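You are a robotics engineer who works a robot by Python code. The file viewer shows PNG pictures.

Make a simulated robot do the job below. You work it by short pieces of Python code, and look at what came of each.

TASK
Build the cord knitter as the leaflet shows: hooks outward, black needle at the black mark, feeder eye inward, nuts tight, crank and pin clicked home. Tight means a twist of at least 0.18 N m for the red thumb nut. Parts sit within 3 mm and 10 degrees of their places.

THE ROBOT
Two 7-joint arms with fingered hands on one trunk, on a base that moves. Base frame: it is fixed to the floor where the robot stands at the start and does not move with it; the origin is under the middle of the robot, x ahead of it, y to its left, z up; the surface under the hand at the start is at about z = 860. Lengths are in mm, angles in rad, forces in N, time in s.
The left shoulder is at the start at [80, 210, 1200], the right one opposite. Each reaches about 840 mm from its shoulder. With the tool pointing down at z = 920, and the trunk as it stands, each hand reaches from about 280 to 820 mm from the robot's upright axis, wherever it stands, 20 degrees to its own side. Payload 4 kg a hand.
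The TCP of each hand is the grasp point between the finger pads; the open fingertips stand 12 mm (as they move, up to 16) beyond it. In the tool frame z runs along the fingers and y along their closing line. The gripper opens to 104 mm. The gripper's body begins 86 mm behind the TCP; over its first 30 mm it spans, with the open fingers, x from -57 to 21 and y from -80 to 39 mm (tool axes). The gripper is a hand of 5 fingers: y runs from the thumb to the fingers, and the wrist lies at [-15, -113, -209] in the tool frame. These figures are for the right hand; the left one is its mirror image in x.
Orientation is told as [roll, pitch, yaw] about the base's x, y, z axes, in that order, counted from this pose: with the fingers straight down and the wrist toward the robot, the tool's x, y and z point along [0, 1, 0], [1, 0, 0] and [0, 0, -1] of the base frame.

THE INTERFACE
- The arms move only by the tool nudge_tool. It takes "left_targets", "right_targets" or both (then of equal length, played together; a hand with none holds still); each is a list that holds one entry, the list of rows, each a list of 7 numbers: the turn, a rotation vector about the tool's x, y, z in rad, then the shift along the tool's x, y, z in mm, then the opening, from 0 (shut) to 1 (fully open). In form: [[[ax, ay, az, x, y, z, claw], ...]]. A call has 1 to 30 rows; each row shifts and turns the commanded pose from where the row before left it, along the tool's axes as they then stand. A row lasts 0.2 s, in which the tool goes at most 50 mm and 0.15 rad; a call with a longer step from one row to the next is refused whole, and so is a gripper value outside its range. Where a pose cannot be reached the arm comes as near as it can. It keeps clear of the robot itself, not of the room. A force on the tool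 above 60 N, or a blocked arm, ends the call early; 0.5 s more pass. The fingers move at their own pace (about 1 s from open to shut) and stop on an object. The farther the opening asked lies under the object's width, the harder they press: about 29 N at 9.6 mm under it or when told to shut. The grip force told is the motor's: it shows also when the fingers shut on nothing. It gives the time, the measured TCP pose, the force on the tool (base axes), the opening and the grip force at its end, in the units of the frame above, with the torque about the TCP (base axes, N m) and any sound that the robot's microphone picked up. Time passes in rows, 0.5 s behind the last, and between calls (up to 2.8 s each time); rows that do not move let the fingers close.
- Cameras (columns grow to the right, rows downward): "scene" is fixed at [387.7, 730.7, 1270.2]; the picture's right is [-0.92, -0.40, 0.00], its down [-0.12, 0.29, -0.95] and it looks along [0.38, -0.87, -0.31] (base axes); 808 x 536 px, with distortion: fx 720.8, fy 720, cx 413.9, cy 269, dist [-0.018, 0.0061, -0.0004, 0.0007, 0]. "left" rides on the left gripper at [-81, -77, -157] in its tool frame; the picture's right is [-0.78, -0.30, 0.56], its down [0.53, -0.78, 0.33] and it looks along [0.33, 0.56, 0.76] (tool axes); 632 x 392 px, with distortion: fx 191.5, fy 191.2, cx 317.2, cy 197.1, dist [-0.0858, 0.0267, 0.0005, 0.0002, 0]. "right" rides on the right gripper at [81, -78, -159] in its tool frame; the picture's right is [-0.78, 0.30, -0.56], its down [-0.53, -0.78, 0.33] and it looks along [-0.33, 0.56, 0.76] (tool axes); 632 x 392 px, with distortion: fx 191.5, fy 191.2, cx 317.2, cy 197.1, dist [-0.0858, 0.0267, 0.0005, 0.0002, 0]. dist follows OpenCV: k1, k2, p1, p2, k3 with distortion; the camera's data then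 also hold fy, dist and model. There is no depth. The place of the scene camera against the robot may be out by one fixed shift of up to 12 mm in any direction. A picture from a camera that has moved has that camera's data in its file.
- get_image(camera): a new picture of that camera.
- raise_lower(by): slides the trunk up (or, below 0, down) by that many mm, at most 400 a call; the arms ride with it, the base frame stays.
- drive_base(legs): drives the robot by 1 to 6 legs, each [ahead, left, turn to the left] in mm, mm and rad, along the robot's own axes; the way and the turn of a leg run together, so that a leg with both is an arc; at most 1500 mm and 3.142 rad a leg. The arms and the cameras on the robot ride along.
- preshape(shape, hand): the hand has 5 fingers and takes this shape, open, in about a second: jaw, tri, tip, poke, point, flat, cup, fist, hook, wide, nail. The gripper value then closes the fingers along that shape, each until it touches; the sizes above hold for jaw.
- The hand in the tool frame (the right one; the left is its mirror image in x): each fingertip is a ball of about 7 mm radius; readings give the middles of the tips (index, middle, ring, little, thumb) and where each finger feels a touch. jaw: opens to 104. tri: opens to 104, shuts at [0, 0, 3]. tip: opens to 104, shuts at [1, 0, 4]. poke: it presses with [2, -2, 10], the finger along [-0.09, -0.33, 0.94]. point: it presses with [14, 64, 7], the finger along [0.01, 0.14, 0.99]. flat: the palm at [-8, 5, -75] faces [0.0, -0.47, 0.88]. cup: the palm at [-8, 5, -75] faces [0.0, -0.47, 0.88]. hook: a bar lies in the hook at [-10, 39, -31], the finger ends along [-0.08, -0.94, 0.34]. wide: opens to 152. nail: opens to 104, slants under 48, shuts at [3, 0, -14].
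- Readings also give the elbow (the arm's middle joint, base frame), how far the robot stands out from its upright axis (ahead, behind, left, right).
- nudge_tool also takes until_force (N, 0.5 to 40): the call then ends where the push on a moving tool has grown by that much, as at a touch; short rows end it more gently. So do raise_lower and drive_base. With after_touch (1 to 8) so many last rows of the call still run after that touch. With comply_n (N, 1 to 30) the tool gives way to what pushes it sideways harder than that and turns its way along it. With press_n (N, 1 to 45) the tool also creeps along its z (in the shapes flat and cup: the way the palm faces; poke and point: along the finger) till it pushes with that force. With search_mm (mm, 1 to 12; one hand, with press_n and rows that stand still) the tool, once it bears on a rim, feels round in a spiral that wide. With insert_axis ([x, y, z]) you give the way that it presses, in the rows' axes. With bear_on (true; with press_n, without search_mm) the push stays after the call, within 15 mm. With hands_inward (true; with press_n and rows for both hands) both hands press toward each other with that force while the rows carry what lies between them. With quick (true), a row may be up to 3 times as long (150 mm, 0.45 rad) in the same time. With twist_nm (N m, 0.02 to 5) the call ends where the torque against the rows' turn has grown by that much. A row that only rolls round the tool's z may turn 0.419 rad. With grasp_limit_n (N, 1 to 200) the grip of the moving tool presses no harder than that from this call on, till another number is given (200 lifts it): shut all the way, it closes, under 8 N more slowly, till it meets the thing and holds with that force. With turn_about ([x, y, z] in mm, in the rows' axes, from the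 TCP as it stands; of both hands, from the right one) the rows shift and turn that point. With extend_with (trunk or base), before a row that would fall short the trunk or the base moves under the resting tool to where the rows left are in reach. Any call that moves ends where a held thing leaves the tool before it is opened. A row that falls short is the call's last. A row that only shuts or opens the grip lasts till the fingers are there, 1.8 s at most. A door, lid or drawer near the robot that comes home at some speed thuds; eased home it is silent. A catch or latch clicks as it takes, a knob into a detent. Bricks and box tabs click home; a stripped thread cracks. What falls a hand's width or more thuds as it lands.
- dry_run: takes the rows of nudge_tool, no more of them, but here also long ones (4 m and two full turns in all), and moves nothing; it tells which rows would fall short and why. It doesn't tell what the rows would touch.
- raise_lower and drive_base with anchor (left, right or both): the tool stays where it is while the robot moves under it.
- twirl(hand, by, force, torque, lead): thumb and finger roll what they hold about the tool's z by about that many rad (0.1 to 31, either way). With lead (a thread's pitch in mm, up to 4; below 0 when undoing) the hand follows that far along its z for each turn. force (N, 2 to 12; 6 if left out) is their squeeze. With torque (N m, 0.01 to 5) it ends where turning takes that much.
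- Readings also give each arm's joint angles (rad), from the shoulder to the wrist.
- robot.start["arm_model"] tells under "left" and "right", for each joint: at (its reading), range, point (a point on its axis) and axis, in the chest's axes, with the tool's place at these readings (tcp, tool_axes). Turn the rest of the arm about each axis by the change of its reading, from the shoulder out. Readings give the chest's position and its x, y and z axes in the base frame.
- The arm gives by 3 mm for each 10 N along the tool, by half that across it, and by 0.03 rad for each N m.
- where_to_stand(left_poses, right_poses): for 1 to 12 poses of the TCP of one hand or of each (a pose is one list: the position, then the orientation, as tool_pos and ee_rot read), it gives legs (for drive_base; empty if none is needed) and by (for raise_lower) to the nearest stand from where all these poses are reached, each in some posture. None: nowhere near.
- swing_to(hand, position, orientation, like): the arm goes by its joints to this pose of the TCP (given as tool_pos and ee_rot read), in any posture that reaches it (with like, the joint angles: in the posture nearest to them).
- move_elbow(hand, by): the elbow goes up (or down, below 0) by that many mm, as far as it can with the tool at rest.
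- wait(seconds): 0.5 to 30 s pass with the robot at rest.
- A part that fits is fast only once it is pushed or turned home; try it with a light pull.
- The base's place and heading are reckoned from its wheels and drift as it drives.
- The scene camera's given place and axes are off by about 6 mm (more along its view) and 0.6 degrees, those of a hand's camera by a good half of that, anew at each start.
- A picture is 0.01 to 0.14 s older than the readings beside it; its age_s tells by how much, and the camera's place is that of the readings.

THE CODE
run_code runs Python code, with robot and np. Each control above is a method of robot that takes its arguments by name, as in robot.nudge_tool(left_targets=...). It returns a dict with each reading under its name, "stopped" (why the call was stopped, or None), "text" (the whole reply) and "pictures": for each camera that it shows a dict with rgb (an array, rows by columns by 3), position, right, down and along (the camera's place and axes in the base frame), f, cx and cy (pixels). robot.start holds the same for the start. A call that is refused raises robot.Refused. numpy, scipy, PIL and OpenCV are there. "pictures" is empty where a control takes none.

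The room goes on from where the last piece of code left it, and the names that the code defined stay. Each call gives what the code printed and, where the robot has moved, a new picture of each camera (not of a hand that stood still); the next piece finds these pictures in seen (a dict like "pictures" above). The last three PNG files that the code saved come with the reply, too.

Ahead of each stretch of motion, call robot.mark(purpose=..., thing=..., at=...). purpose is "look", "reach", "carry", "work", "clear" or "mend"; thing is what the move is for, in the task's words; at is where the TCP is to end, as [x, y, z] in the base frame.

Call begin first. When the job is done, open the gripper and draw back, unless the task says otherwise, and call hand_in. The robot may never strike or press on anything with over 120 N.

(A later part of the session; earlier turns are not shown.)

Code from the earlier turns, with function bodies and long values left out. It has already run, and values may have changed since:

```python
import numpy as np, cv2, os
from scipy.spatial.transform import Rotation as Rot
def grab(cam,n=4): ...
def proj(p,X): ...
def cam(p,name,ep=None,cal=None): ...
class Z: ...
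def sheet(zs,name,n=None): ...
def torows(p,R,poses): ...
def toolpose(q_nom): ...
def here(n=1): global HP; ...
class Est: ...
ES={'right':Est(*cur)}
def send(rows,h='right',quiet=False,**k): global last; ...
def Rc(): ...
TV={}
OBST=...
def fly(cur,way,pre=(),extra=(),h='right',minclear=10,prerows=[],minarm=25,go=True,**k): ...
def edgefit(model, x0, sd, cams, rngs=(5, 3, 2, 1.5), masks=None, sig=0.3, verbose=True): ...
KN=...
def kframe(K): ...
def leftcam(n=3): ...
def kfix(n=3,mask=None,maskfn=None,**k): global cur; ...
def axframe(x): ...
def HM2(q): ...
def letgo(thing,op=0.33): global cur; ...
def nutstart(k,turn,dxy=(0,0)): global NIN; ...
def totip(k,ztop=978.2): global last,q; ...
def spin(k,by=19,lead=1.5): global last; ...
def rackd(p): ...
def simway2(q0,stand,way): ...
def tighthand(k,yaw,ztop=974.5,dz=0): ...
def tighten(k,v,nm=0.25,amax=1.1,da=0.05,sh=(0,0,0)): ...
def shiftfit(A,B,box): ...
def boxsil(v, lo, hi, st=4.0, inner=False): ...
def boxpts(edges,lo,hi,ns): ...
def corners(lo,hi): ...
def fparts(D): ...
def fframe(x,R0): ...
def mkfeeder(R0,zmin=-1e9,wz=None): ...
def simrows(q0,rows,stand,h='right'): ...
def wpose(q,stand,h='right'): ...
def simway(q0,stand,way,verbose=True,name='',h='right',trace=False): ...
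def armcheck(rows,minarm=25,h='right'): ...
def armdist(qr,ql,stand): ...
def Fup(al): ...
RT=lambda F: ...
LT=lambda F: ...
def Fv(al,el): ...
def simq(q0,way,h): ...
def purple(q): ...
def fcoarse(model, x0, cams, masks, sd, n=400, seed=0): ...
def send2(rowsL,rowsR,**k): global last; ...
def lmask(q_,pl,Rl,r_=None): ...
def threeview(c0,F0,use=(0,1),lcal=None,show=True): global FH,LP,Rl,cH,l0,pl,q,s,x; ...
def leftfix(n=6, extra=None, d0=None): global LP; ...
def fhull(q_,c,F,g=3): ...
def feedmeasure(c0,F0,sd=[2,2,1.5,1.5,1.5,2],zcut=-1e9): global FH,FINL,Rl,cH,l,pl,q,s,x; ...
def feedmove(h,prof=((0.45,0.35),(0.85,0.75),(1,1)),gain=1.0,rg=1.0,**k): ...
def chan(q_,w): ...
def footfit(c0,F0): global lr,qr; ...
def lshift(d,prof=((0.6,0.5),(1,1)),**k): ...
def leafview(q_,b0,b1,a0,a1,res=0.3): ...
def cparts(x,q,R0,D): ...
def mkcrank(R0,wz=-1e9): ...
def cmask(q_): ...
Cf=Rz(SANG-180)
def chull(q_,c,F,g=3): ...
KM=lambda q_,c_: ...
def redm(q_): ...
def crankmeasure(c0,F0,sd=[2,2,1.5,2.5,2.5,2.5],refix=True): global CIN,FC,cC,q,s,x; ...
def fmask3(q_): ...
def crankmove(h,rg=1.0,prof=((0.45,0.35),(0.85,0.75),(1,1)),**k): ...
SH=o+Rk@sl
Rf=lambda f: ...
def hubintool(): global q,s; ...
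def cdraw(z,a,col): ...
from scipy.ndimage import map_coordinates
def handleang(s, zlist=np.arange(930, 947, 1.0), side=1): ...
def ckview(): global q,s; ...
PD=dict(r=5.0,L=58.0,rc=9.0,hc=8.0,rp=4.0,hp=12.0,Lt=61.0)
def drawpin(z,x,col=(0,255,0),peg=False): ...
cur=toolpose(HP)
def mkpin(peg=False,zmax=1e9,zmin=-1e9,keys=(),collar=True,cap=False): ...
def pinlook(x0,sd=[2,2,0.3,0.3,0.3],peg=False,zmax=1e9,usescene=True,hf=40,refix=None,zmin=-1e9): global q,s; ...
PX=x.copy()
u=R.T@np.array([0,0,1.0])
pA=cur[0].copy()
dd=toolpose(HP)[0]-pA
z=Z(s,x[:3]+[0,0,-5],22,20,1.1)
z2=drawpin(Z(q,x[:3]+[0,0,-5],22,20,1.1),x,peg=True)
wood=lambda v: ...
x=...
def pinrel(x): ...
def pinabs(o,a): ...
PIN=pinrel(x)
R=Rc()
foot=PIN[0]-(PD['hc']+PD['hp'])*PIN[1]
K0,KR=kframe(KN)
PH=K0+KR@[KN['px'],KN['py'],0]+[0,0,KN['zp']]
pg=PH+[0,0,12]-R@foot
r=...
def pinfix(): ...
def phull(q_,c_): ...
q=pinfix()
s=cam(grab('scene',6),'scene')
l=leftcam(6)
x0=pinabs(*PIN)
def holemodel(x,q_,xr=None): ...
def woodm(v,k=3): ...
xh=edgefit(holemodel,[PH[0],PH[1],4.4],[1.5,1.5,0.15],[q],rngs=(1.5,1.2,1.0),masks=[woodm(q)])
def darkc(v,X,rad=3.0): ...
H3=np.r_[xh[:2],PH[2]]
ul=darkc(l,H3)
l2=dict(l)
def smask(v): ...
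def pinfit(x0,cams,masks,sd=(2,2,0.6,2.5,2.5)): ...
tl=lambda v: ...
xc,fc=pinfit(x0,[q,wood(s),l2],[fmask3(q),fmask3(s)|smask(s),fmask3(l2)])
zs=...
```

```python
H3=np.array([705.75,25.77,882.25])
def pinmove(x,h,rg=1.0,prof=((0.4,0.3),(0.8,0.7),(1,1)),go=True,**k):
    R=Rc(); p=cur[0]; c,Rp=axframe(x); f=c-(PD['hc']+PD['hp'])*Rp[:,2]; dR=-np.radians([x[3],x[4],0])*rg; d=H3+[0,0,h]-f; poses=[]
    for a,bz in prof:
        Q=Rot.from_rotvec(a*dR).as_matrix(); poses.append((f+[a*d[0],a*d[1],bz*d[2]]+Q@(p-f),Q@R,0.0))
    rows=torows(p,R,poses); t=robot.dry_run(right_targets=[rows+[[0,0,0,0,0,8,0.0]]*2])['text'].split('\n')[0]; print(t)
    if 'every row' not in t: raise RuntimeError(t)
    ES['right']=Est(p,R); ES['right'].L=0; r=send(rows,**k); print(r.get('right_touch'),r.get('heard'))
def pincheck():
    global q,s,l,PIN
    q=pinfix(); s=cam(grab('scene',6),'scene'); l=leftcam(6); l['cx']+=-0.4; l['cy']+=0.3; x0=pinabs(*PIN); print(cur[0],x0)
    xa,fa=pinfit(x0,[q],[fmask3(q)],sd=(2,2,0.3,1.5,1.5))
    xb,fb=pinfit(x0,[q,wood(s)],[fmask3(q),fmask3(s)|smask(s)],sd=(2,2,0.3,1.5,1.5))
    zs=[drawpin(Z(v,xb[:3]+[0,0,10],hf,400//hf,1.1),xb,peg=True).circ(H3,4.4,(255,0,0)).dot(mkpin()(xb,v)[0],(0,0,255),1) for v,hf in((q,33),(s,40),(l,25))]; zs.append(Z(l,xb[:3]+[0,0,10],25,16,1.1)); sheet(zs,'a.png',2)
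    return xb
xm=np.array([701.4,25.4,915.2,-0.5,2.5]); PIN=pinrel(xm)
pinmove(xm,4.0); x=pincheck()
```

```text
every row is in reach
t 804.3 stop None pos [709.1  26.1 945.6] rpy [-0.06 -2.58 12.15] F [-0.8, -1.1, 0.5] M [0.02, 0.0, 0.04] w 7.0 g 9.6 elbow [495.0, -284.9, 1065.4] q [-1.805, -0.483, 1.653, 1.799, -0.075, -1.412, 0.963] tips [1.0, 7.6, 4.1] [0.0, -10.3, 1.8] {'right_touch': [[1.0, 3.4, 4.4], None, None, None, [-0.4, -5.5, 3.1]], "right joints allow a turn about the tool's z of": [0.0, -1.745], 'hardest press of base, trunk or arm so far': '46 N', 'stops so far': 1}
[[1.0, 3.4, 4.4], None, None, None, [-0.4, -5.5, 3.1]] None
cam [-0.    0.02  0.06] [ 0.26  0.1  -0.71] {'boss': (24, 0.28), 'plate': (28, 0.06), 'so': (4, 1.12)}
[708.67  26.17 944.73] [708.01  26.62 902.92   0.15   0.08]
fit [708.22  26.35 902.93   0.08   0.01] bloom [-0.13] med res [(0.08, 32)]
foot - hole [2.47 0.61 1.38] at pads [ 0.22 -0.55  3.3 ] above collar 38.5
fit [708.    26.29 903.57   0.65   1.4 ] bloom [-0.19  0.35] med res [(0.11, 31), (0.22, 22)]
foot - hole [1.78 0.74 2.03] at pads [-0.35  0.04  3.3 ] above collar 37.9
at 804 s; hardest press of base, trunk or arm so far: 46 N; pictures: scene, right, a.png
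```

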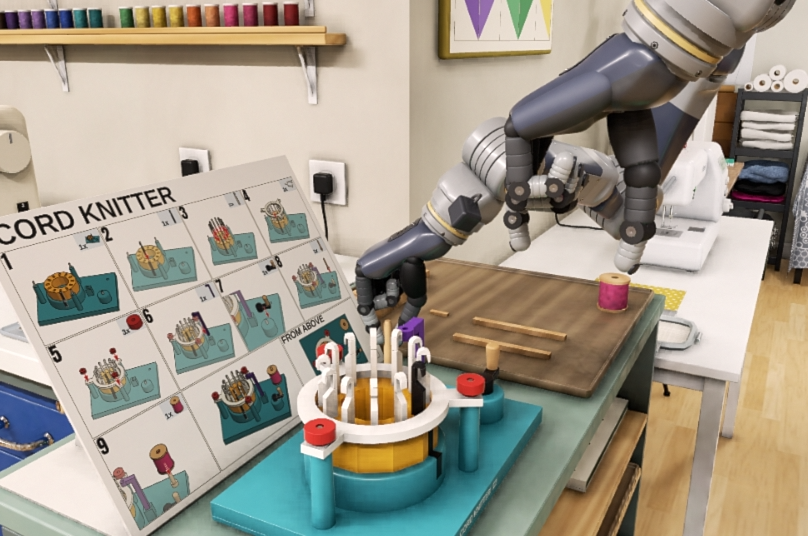

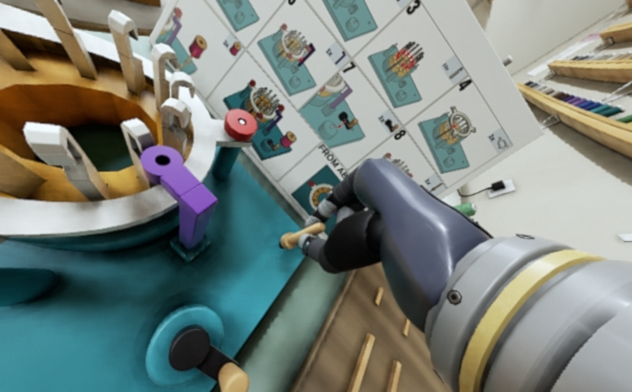

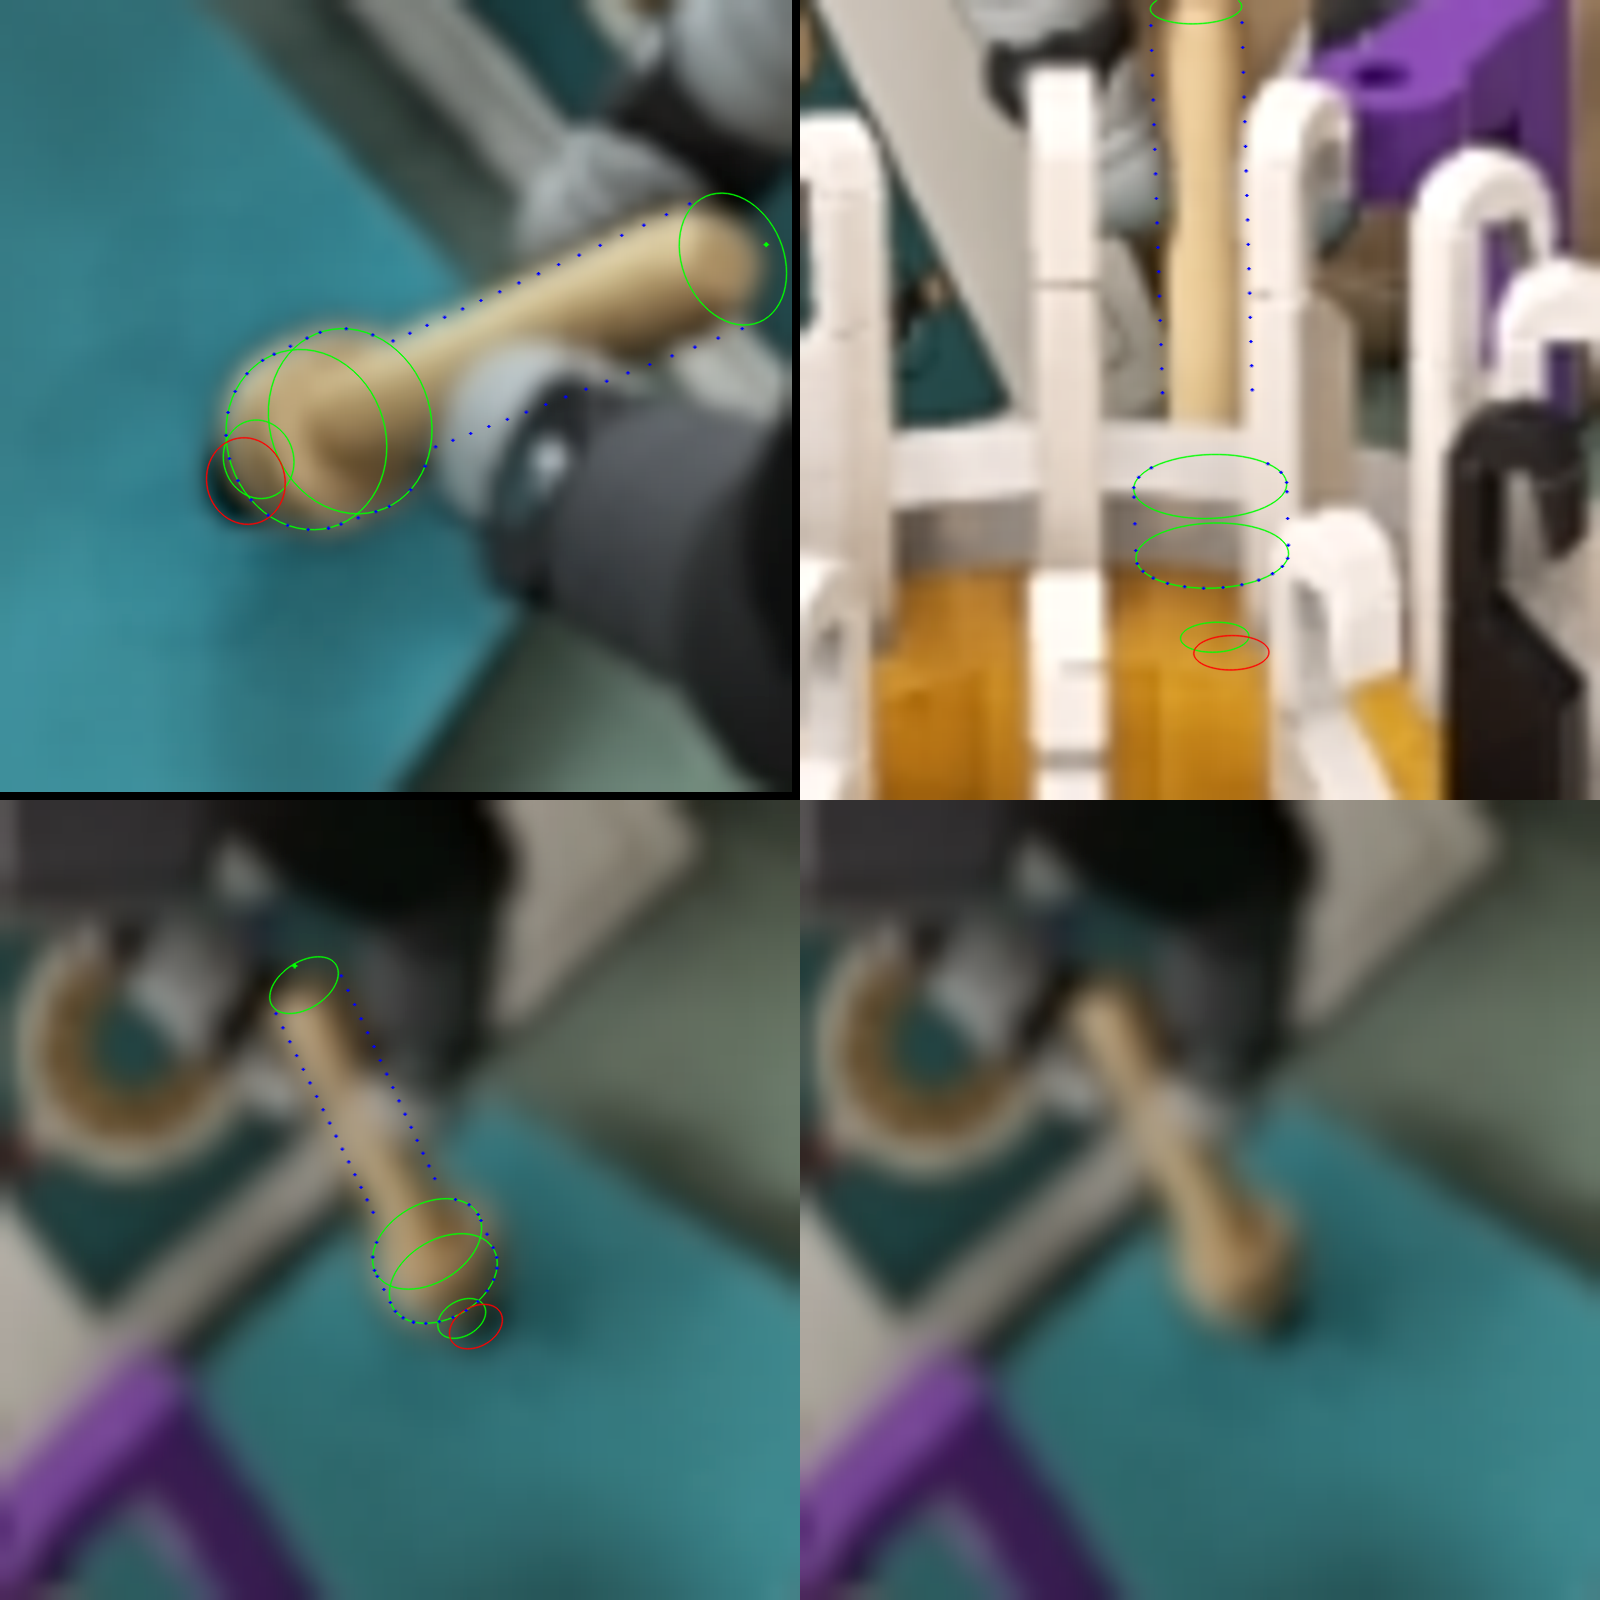

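```python
xm=np.array([708.1,26.32,903.1,0.3,0.6]); PIN=pinrel(xm)
R=Rc(); d=R.T@np.array([-2.05,-0.62,0.2]); r=send([[0,0,0,*map(float,d/2),0.0]]*2); print(r.get('right_touch')); x=pincheck()
```

```text
t 805.0 stop None pos [706.4  26.  946.4] rpy [-0.06 -2.58 12.15] F [-0.1, -0.7, 0.5] M [0.01, -0.05, 0.02] w 7.0 g 10.3 elbow [494.1, -286.5, 1060.4] q [-1.796, -0.478, 1.644, 1.808, -0.08, -1.415, 0.963] tips [1.0, 7.6, 4.1] [0.0, -10.3, 1.8] {'right_touch': [[1.0, 3.2, 4.1], None, None, None, [1.0, -5.6, 3.8]], "right joints allow a turn about the tool's z of": [0.0, -1.92], 'hardest press of base, trunk or arm so far': '46 N', 'stops so far': 1}
[[1.0, 3.2, 4.1], None, None, None, [1.0, -5.6, 3.8]]
cam [0.07 0.05 0.12] [ 0.72  1.03 -0.13] {'boss': (19, 0.32), 'plate': (28, 0.08), 'so': (6, 1.15)}
[705.82  25.94 946.17] [705.26  26.05 904.54   0.25   0.6 ]
fit [705.46  25.96 904.55   0.25   0.64] bloom [-0.16] med res [(0.1, 32)]
foot - hole [-0.51  0.27  3.  ] at pads [-0.15 -0.12  3.3 ] above collar 38.3
fit [705.41  25.87 904.84   0.62   1.45] bloom [-0.22  0.16] med res [(0.11, 31), (0.22, 25)]
foot - hole [-0.83  0.31  3.3 ] at pads [-0.57  0.29  3.3 ] above collar 38.1
at 805 s; hardest press of base, trunk or arm so far: 46 N; pictures: scene, a.png
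```

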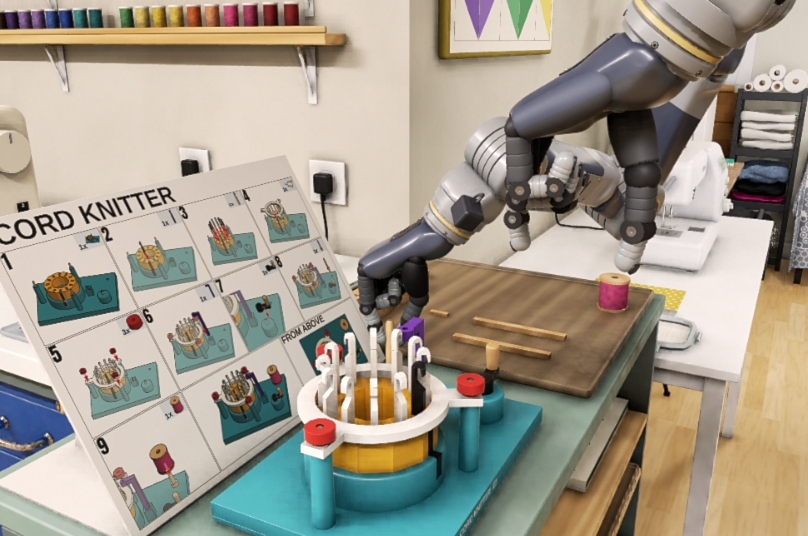

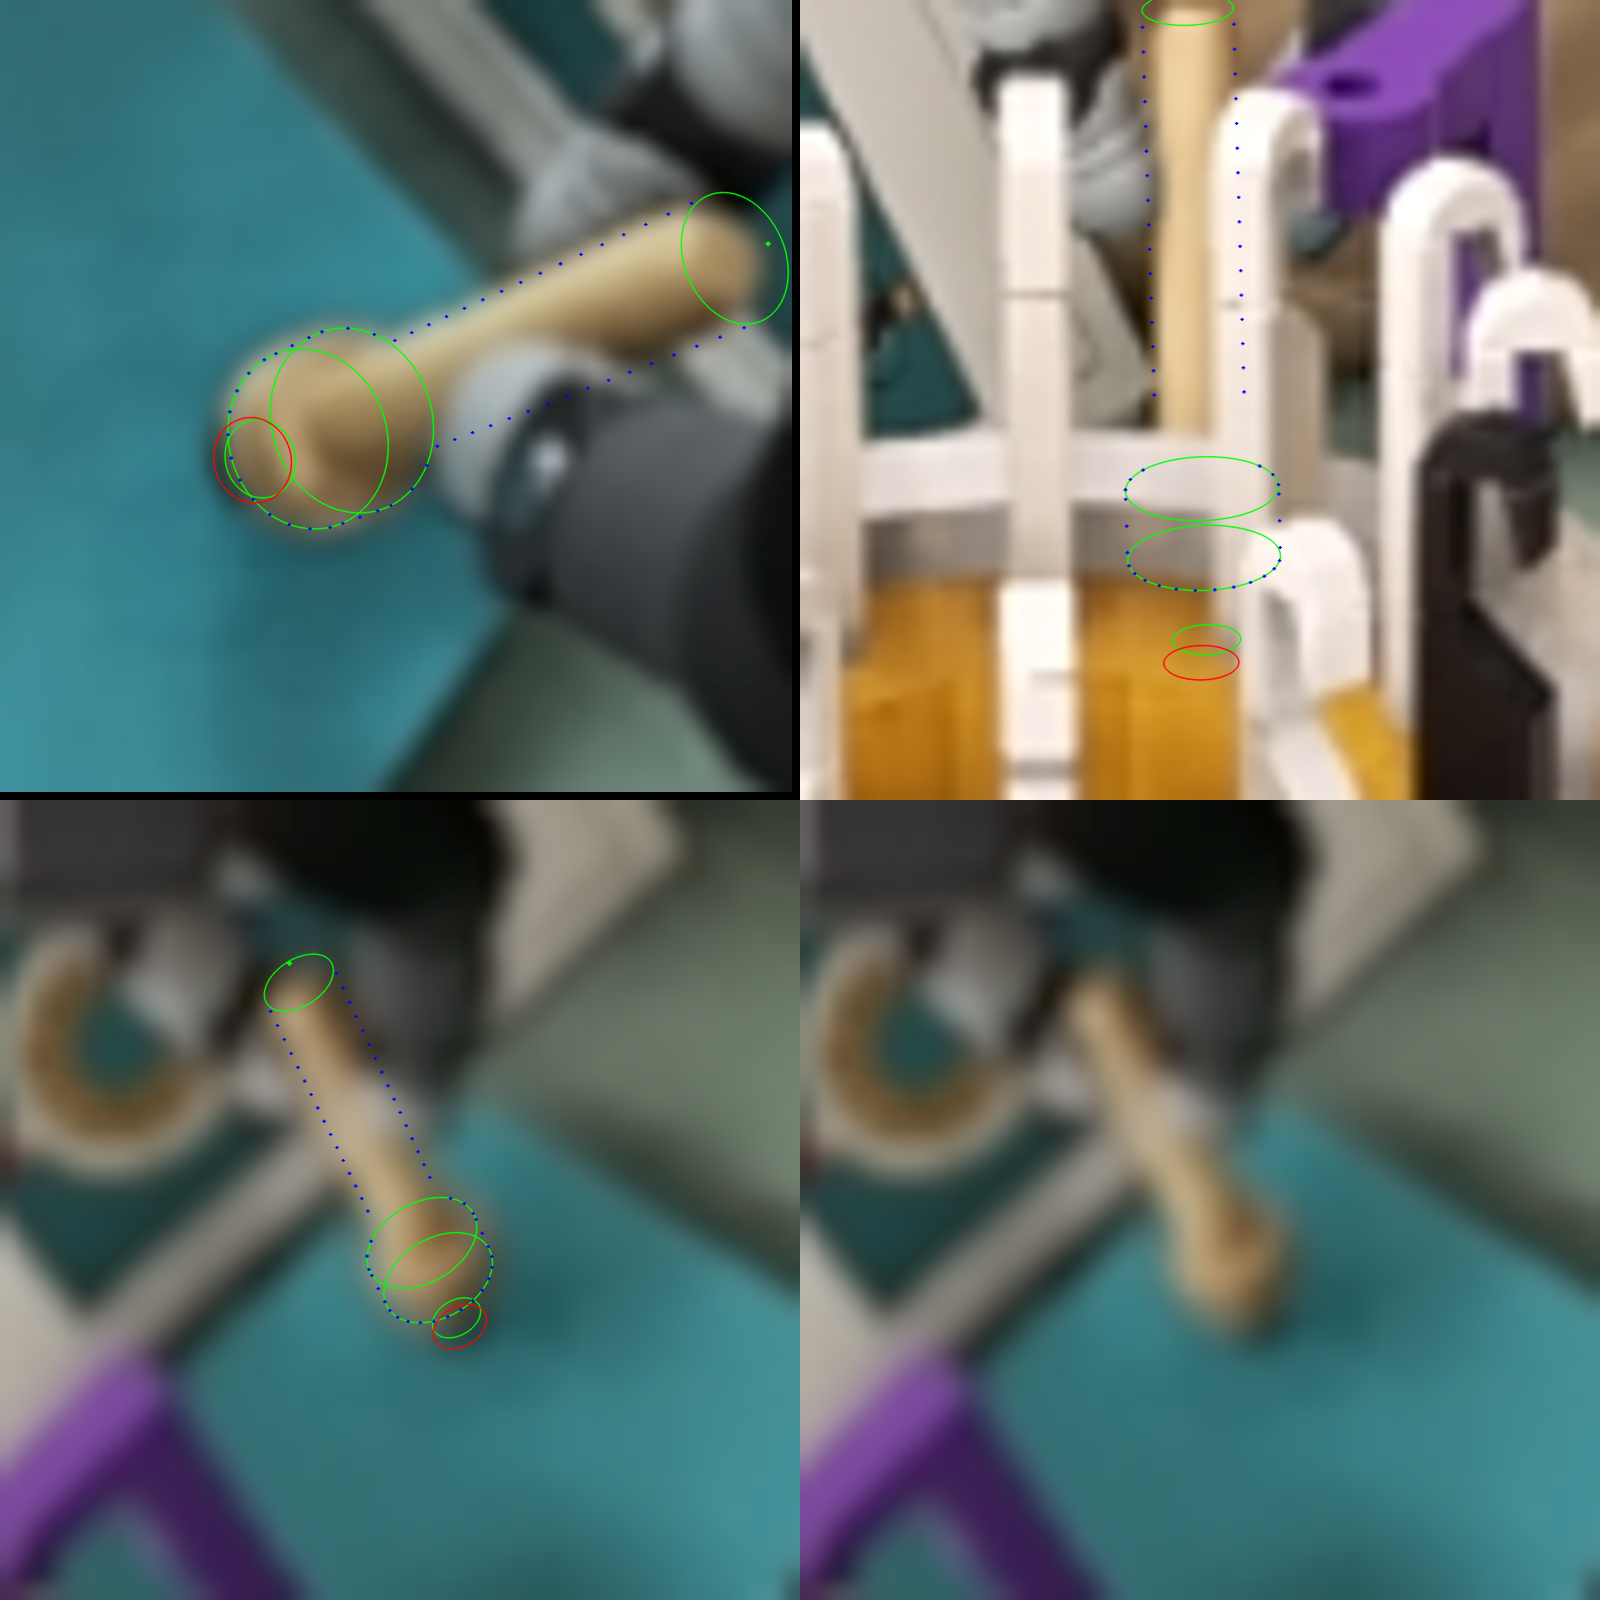

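```python
R=Rc(); D=lambda *v:[0,0,0,*map(float,R.T@np.array(v,float)),0.0]
r=send([D(0.45,-0.25,-1.0)]+[D(0,0,-1.5)]*2+[D(0,0,-2)]*3,until_force=2.5); print(r.get('right_touch'),r.get('heard')); x=pincheck()
```

```text
t 806.6 stop stopped in row 6 (right hand): the force on the tool changed by as much as was asked; the commanded pose now lies on the row's line, as far along as the tool got pos [706.6  25.6 940.1] rpy [-0.06 -2.58 12.03] F [0.2, 0.1, -0.4] M [-0.01, 0.0, -0.01] w 7.0 g 9.8 elbow [489.4, -286.8, 1061.9] q [-1.785, -0.469, 1.632, 1.798, -0.087, -1.4, 0.965] tips [1.0, 7.6, 4.1] [0.0, -10.3, 1.8] {'right_touch': [[1.4, 3.3, 4.2], None, None, None, [0.2, -6.3, 3.5]], "right joints allow a turn about the tool's z of": [0.0, -1.745], 'hardest press of base, trunk or arm so far': '46 N', 'stops so far': 1, 'stopped in row 6 (right hand)': "the force on the tool changed by as much as was asked; the commanded pose now lies on the row's line, as far along as the tool got"}
[[1.4, 3.3, 4.2], None, None, None, [0.2, -6.3, 3.5]] None
cam [-0.01  0.05  0.06] [0.32 0.3  0.28] {'boss': (18, 0.28), 'plate': (26, 0.07), 'so': (5, 1.17)}
[706.06  25.83 941.49] [705.49  25.98 899.86   0.3    0.61]
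fit [705.65  26.1  899.87   0.55   0.34] bloom [-0.05] med res [(0.07, 32)]
foot - hole [-0.22  0.52 -1.68] at pads [-0.05 -0.36  3.3 ] above collar 38.3
fit [705.58  26.07 899.96   1.02   1.61] bloom [-0.06  0.18] med res [(0.08, 30), (0.24, 14)]
foot - hole [-0.72  0.64 -1.58] at pads [-0.55  0.33  3.3 ] above collar 38.3
at 807 s; hardest press of base, trunk or arm so far: 46 N; pictures: scene, right, a.png
```

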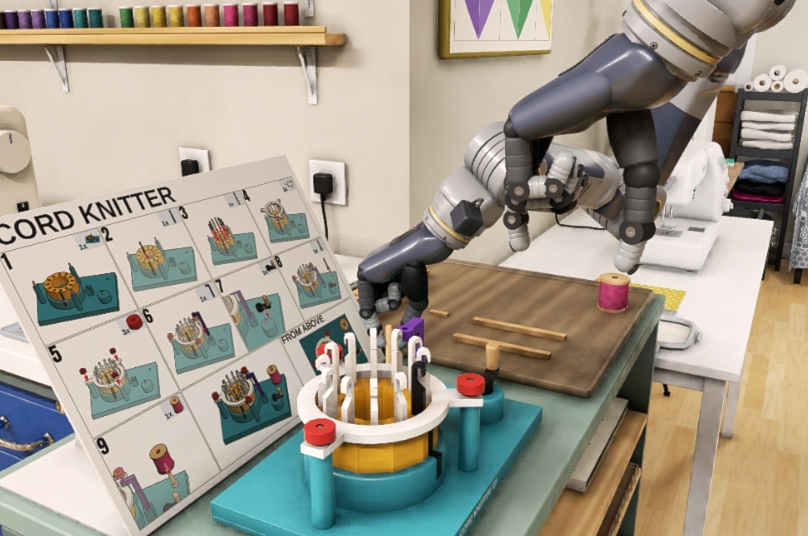

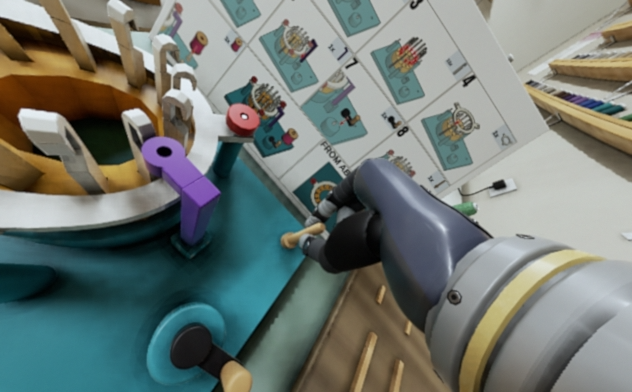

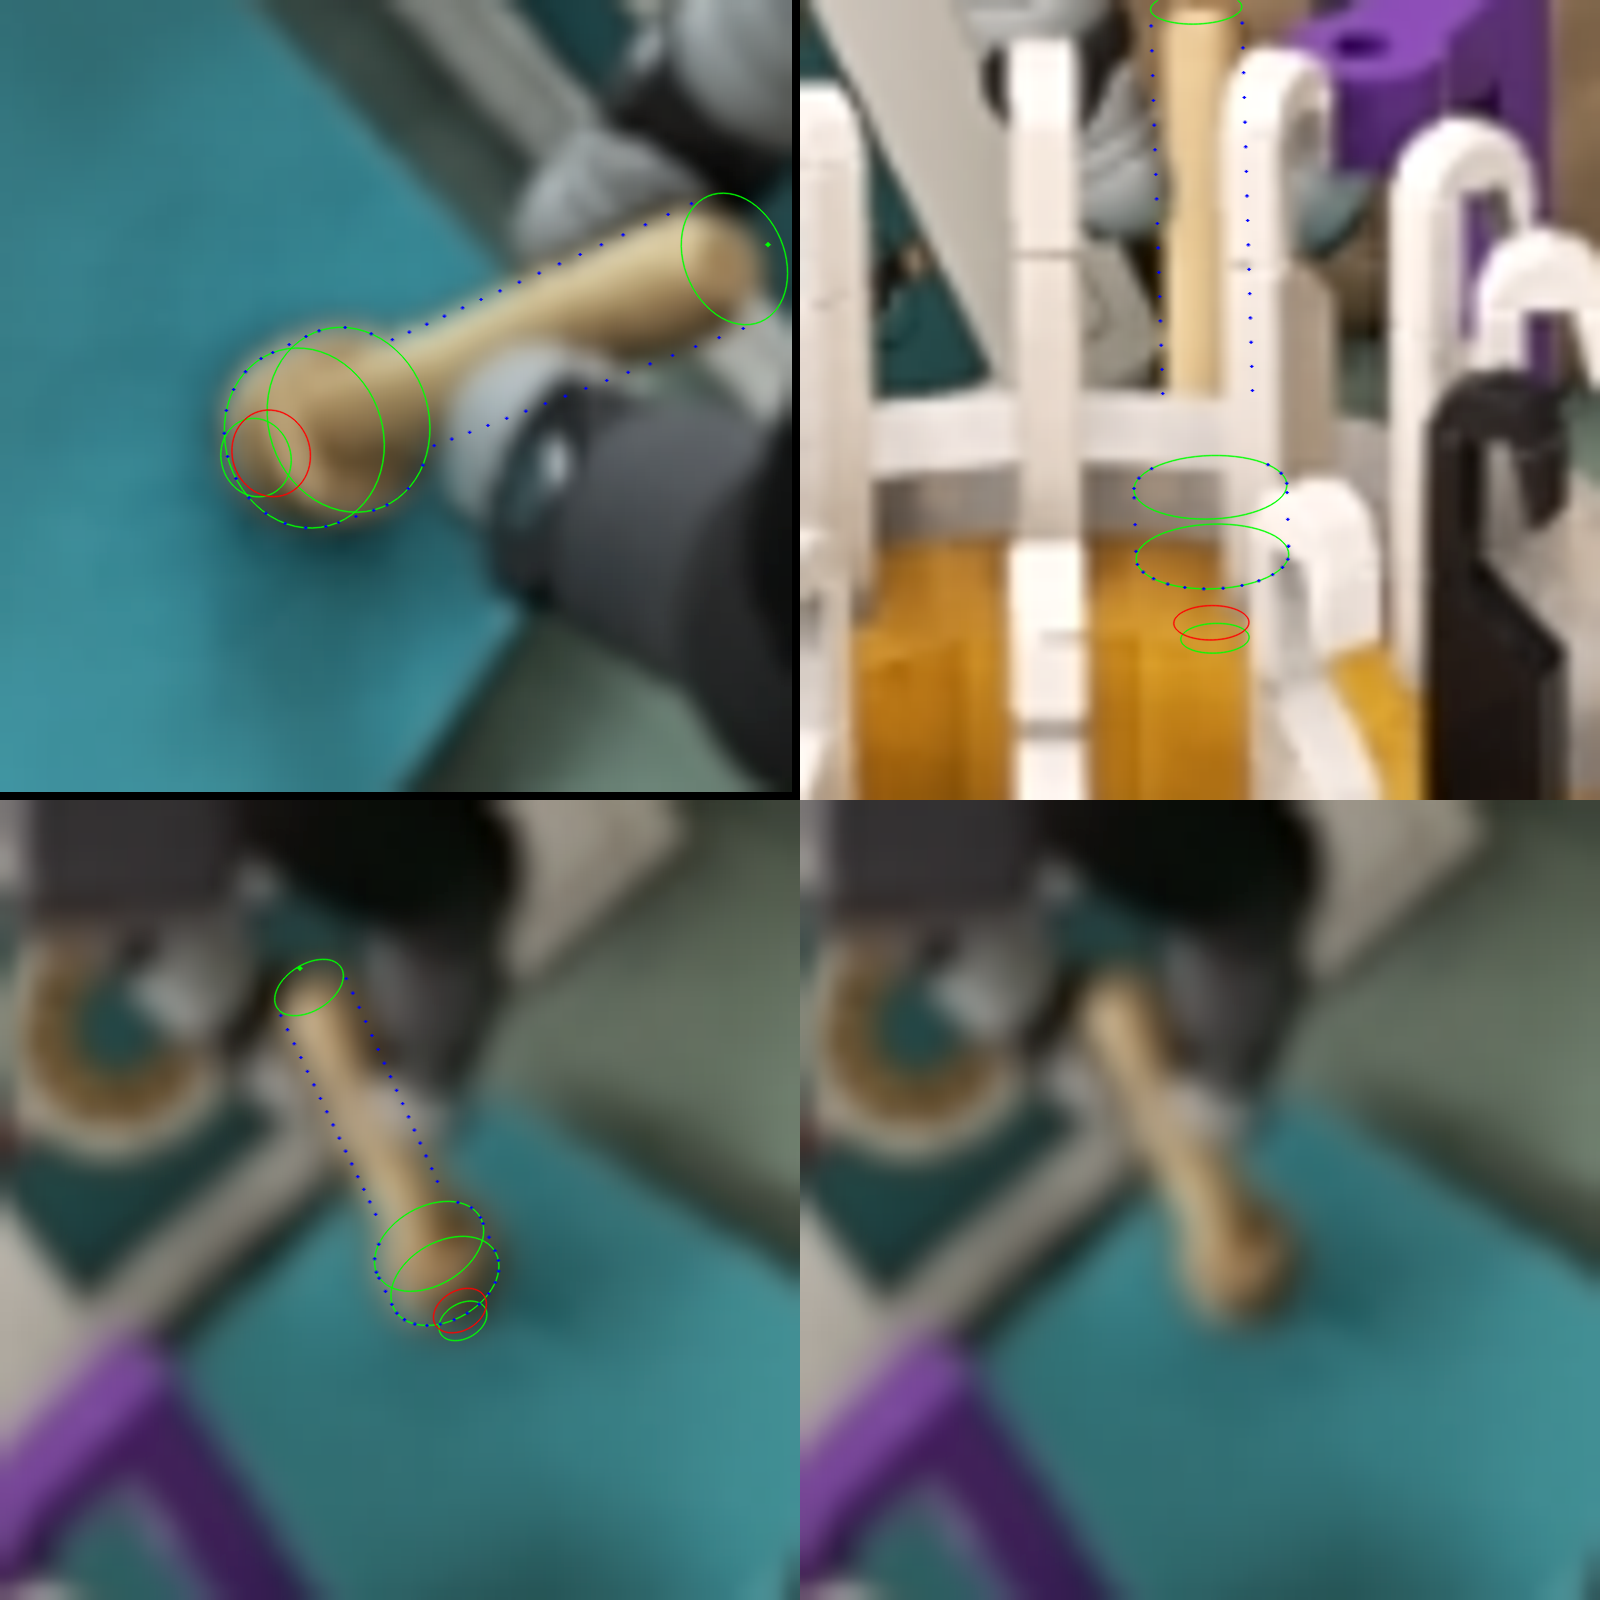

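```python
robot.mark(purpose='work',thing='pin',at=[706,25.8,933])
r=send([D(0.1,-0.2,-1.5)]+[D(0,0,-1.6)]*7,until_force=9); print(r.get('right_touch'),r.get('heard'),r['right_fingertips']); x=pincheck()
```

```text
t 808.8 stop stopped in row 8 (right hand): the force on the tool changed by as much as was asked; the commanded pose now lies on the row's line, as far along as the tool got pos [708.2  25.2 935.6] rpy [-0.11 -2.75 12.15] F [0.1, 0.3, -2.3] M [0.02, -0.02, -0.01] w 7.1 g 9.5 elbow [484.7, -287.4, 1061.1] q [-1.772, -0.461, 1.618, 1.782, -0.099, -1.375, 0.967] tips [1.1, 6.9, 2.4] [-0.5, -10.2, 2.4] {'right_touch': [[1.2, 4.5, 2.8], None, None, None, [-0.5, -5.7, 1.7]], "right joints allow a turn about the tool's z of": [0.0, -1.745], 'hardest press of base, trunk or arm so far': '46 N', 'stops so far': 1, 'stopped in row 8 (right hand)': "the force on the tool changed by as much as was asked; the commanded pose now lies on the row's line, as far along as the tool got"}
[[1.2, 4.5, 2.8], None, None, None, [-0.5, -5.7, 1.7]] None [[1.1, 6.9, 2.4], [-8.4, -2.0, -59.3], [-24.9, -4.2, -65.9], [-37.4, -6.3, -71.5], [-0.5, -10.2, 2.4]]
cam [0.01 0.02 0.14] [ 0.13  1.14 -0.28] {'boss': (20, 0.37), 'plate': (26, 0.08), 'so': (5, 1.11)}
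[707.02  26.39 934.86] [706.52  26.58 893.23   0.36   0.51]
fit [707.07  25.68 893.25  -0.31   0.83] bloom [-0.1] med res [(0.09, 31)]
foot - hole [ 1.04 -0.2  -8.3 ] at pads [-0.62  0.32  3.3 ] above collar 38.3
fit [706.83  25.72 893.26  -0.46   0.97] bloom [-0.09  0.24] med res [(0.13, 31), (0.23, 11)]
foot - hole [ 0.75 -0.2  -8.29] at pads [-0.44  0.21  3.3 ] above collar 38.3
at 809 s; hardest press of base, trunk or arm so far: 46 N; pictures: scene, right, a.png
```

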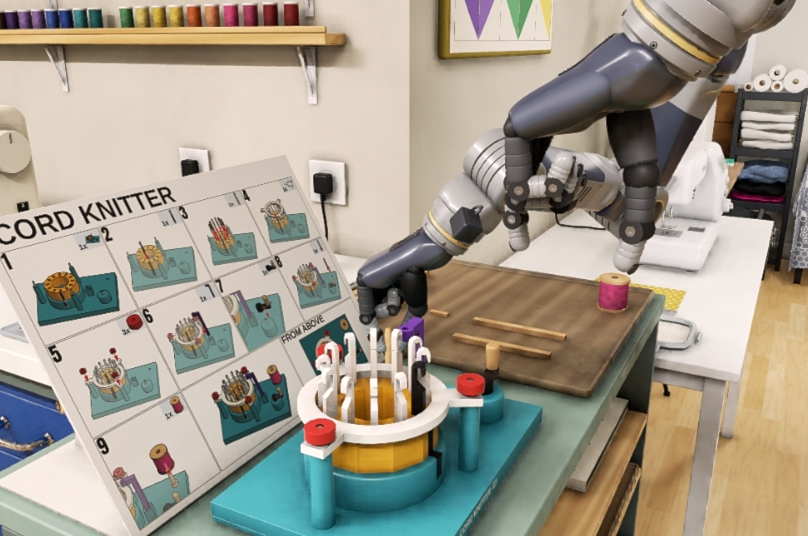

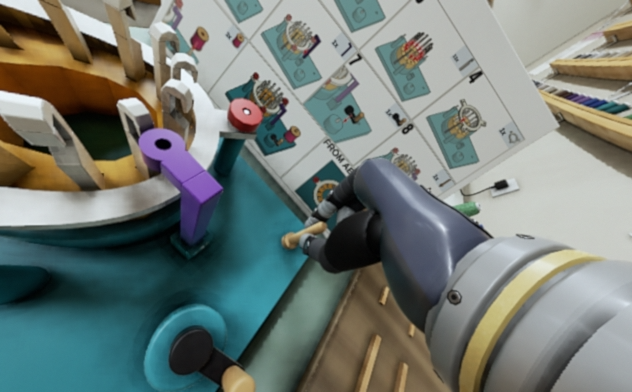

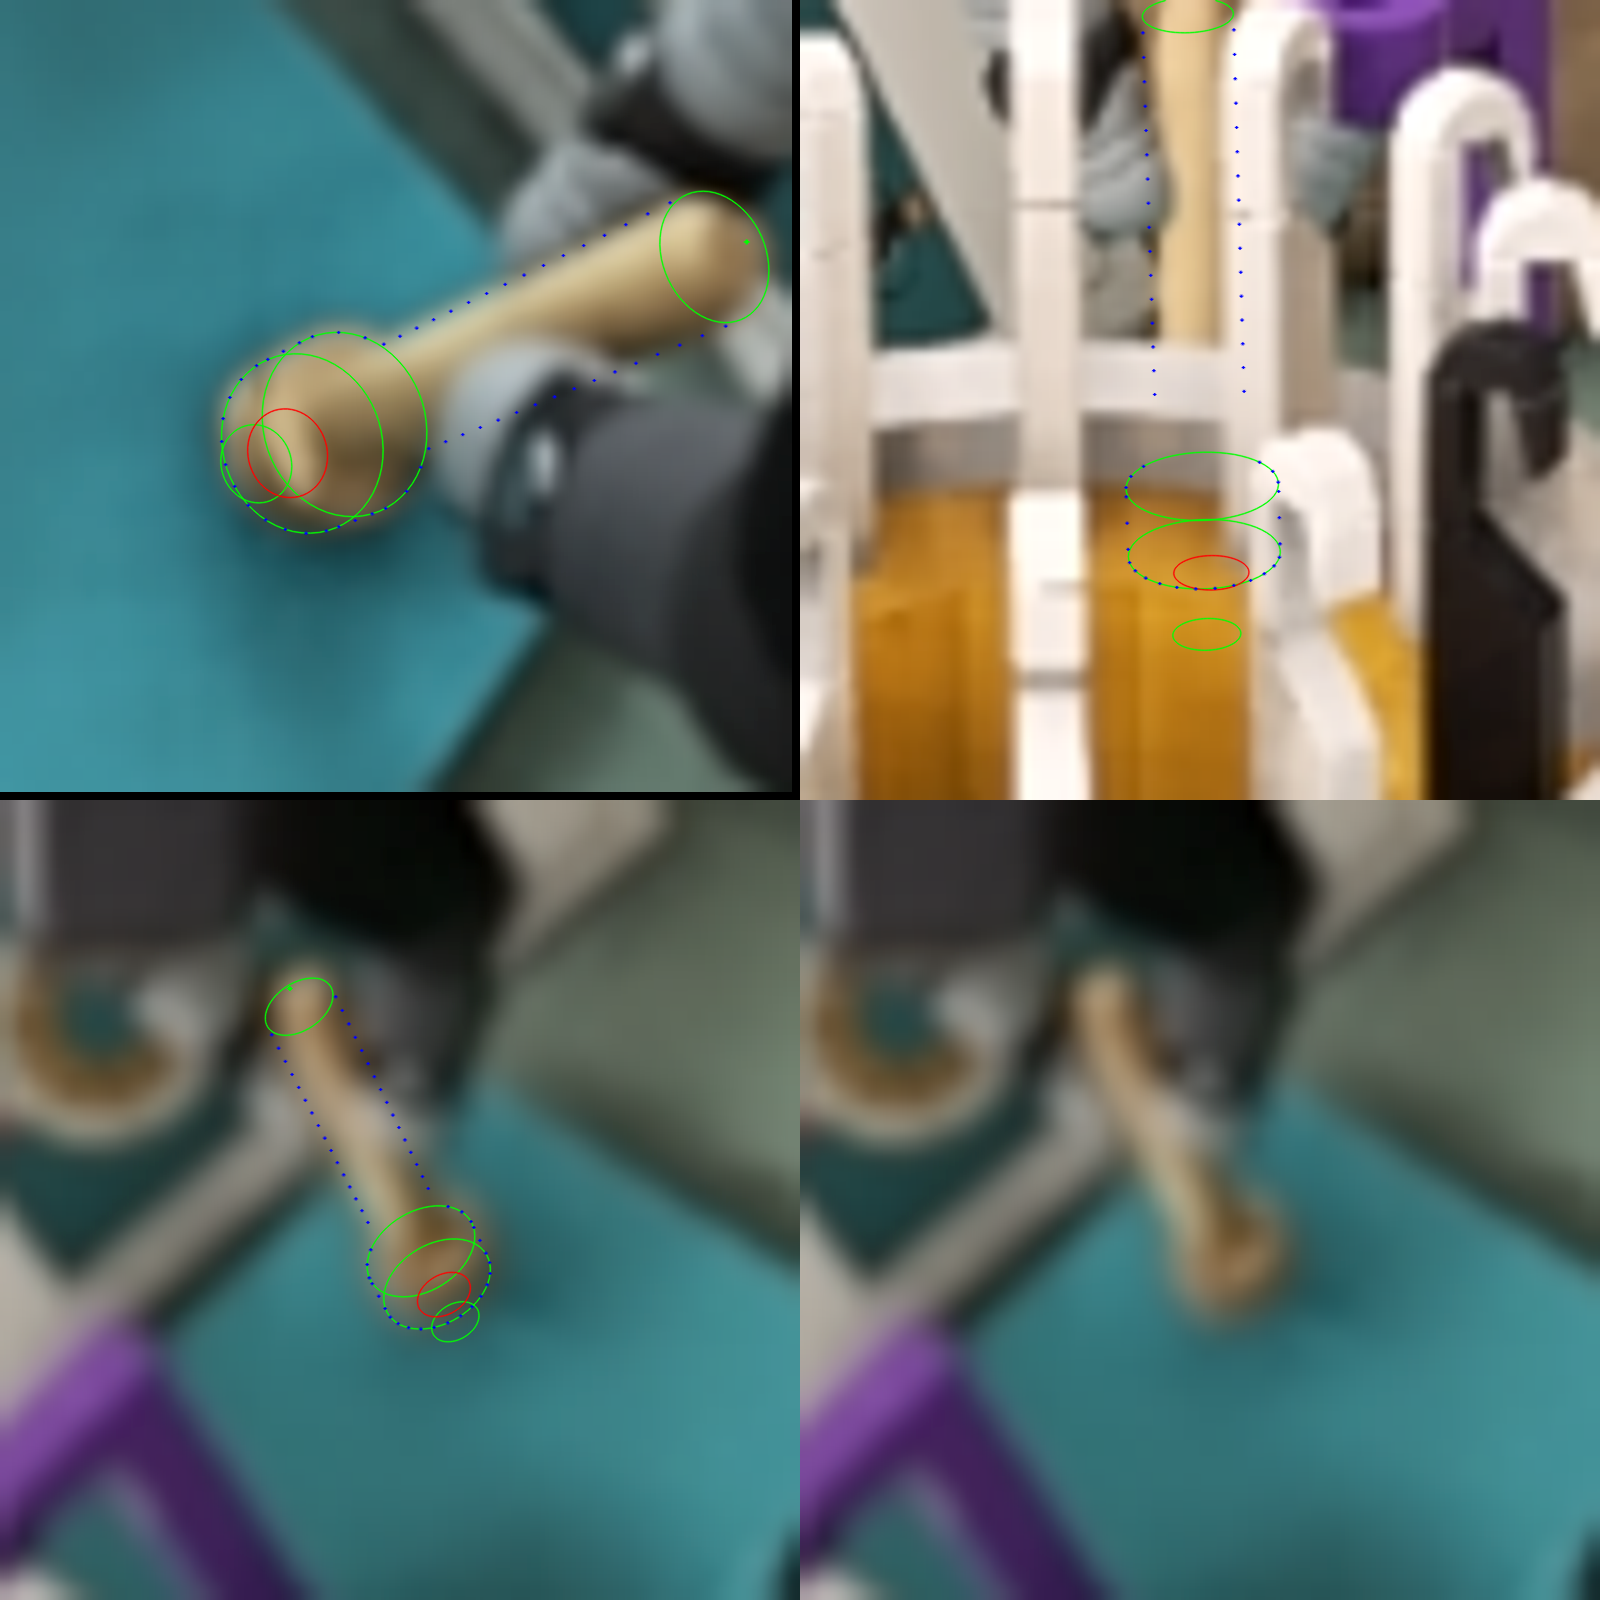

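```python
def pintop(s,c=(705.75,25.77),zr=(940,972)):
    zz=np.arange(*zr,0.1); g=cv2.GaussianBlur(s['rgb'].astype('f4'),(0,0),0.4); lum=g.sum(2)
    v=np.mean([map_coordinates(lum,proj(s,np.c_[np.full(len(zz),c[0]+a*0.92),np.full(len(zz),c[1]+a*0.39),zz])[:,::-1].T,order=3) for a in(-1,0,1)],0)
    d=np.gradient(v); i=np.argmin(d); return zz[i],d[i]
print(pintop(s),pintop(TV['pinup'][1],(835.8,-402.3),(985,1010)),TV['pinup'][3][2])
z=Z(s,np.array([705.75,25.77,945]),30,14,1.1)
for zz in(953.7,958.7): z.line([[705.75-7,25.77-3,zz],[705.75+7,25.77+3,zz]],(0,255,0))
sheet([z,Z(s,np.array([705.75,25.77,945]),30,14,1.1)],'a.png')
```

```text
(np.float64(971.7000000000072), np.float32(-6.9848022)) (np.float64(995.2000000000023), np.float32(-4.252228)) 933.8825354892334
at 809 s; hardest press of base, trunk or arm so far: 46 N; pictures: a.png
```

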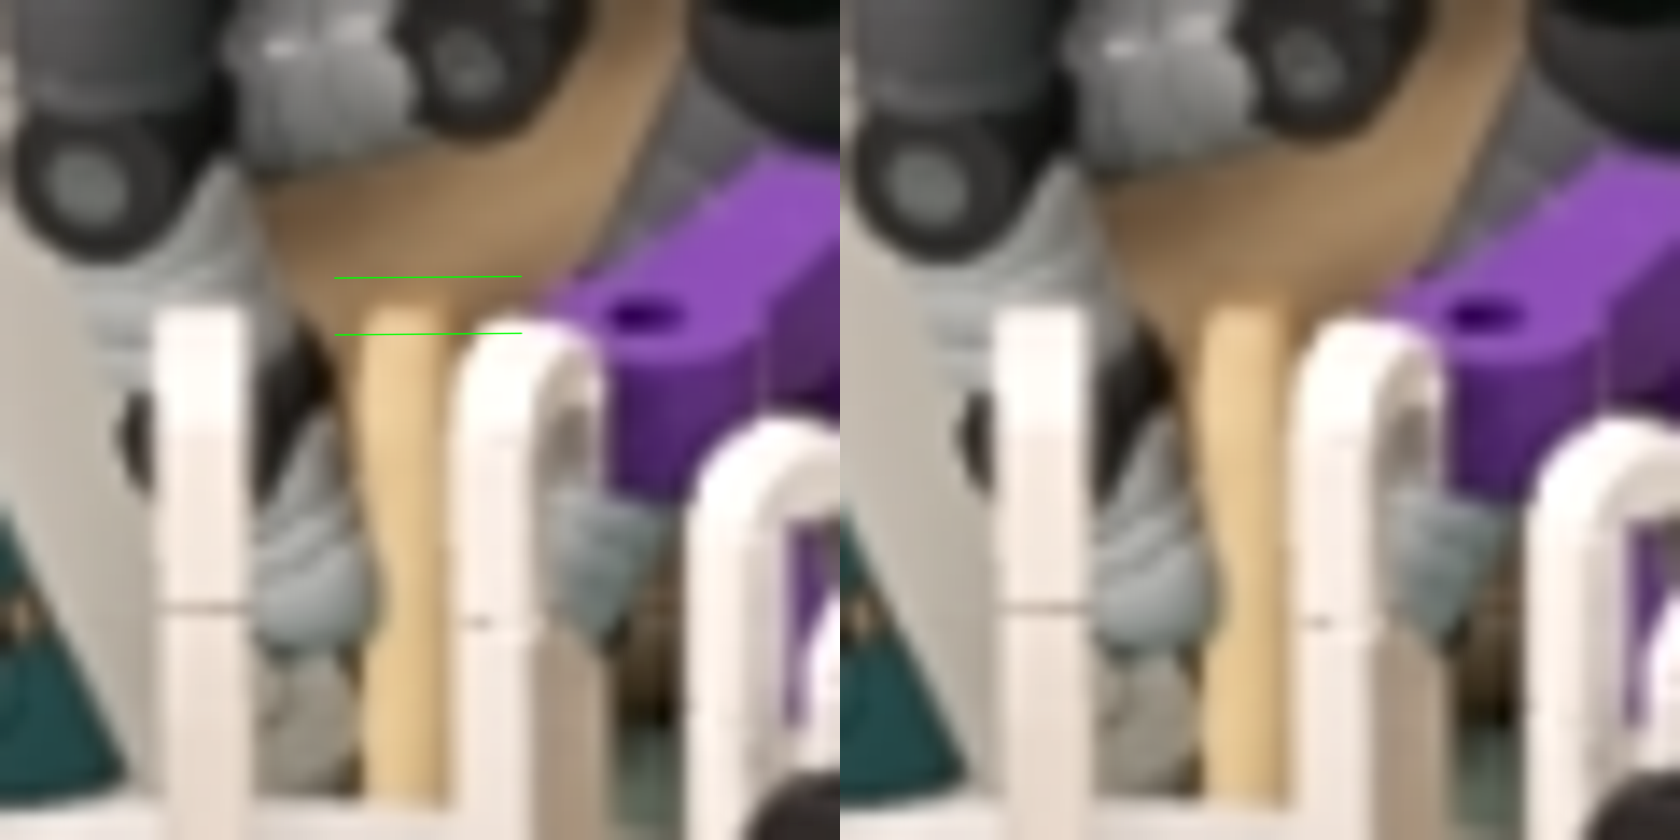

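```python
r=send([D(-0.3,0,-1.0)]+[D(0,0,-1.5)]*8,until_force=18,grasp_limit_n=16); print(r.get('right_touch'),r.get('heard'),r['right_fingertips']); x=pincheck()
z=Z(s,np.array([705.75,25.77,945]),30,14,1.1)
for zz in(953.7,958.7): z.line([[705.75-7,25.77-3,zz],[705.75+7,25.77+3,zz]],(0,255,0))
sheet([z,Z(s,np.array([705.75,25.77,945]),30,14,1.1)],'b.png'); print(pintop(s,zr=(945,963)))
```

```text
t 810.8 stop None pos [707.9  25.6 929.4] rpy [ 0.06 -2.81 12.15] F [0.5, -0.5, 11.1] M [0.04, -0.03, -0.04] w 6.3 g 16.1 elbow [484.3, -287.2, 1058.0] q [-1.758, -0.45, 1.604, 1.766, -0.11, -1.351, 0.97] tips [1.3, 5.7, 3.0] [-0.5, -8.6, 1.8] {'right_touch': [[0.2, 4.3, 3.8], None, None, None, [0.2, -5.0, 1.9]], "right joints allow a turn about the tool's z of": [0.0, -1.745], 'heard': 'snap', 'hardest press of base, trunk or arm so far': '46 N', 'stops so far': 1}
[[0.2, 4.3, 3.8], None, None, None, [0.2, -5.0, 1.9]] snap [[1.3, 5.7, 3.0], [-8.4, -2.0, -59.3], [-24.9, -4.2, -65.9], [-37.4, -6.3, -71.5], [-0.5, -8.6, 1.8]]
cam [-0.04  0.05  0.02] [-0.23 -0.31 -0.05] {'boss': (19, 0.19), 'plate': (26, 0.1), 'so': (1, 0.19)}
[706.07  25.85 929.11] [705.62  26.18 887.48   0.55   0.44]
fit [707.87  24.75 887.53   0.14   0.46] bloom [-0.16] med res [(0.1, 30)]
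foot - hole [  1.96  -0.97 -14.02] at pads [-1.61  1.65  3.3 ] above collar 38.4
fit [707.7   24.82 887.62  -0.35  -0.65] bloom [-0.18 -0.01] med res [(0.1, 31), (0.61, 9)]
foot - hole [  2.17  -1.07 -13.92] at pads [-1.03  0.85  3.3 ] above collar 38.2
(np.float64(951.2000000000014), np.float32(-10.723267))
at 811 s; hardest press of base, trunk or arm so far: 46 N; pictures: scene, right, a.png, b.png
```

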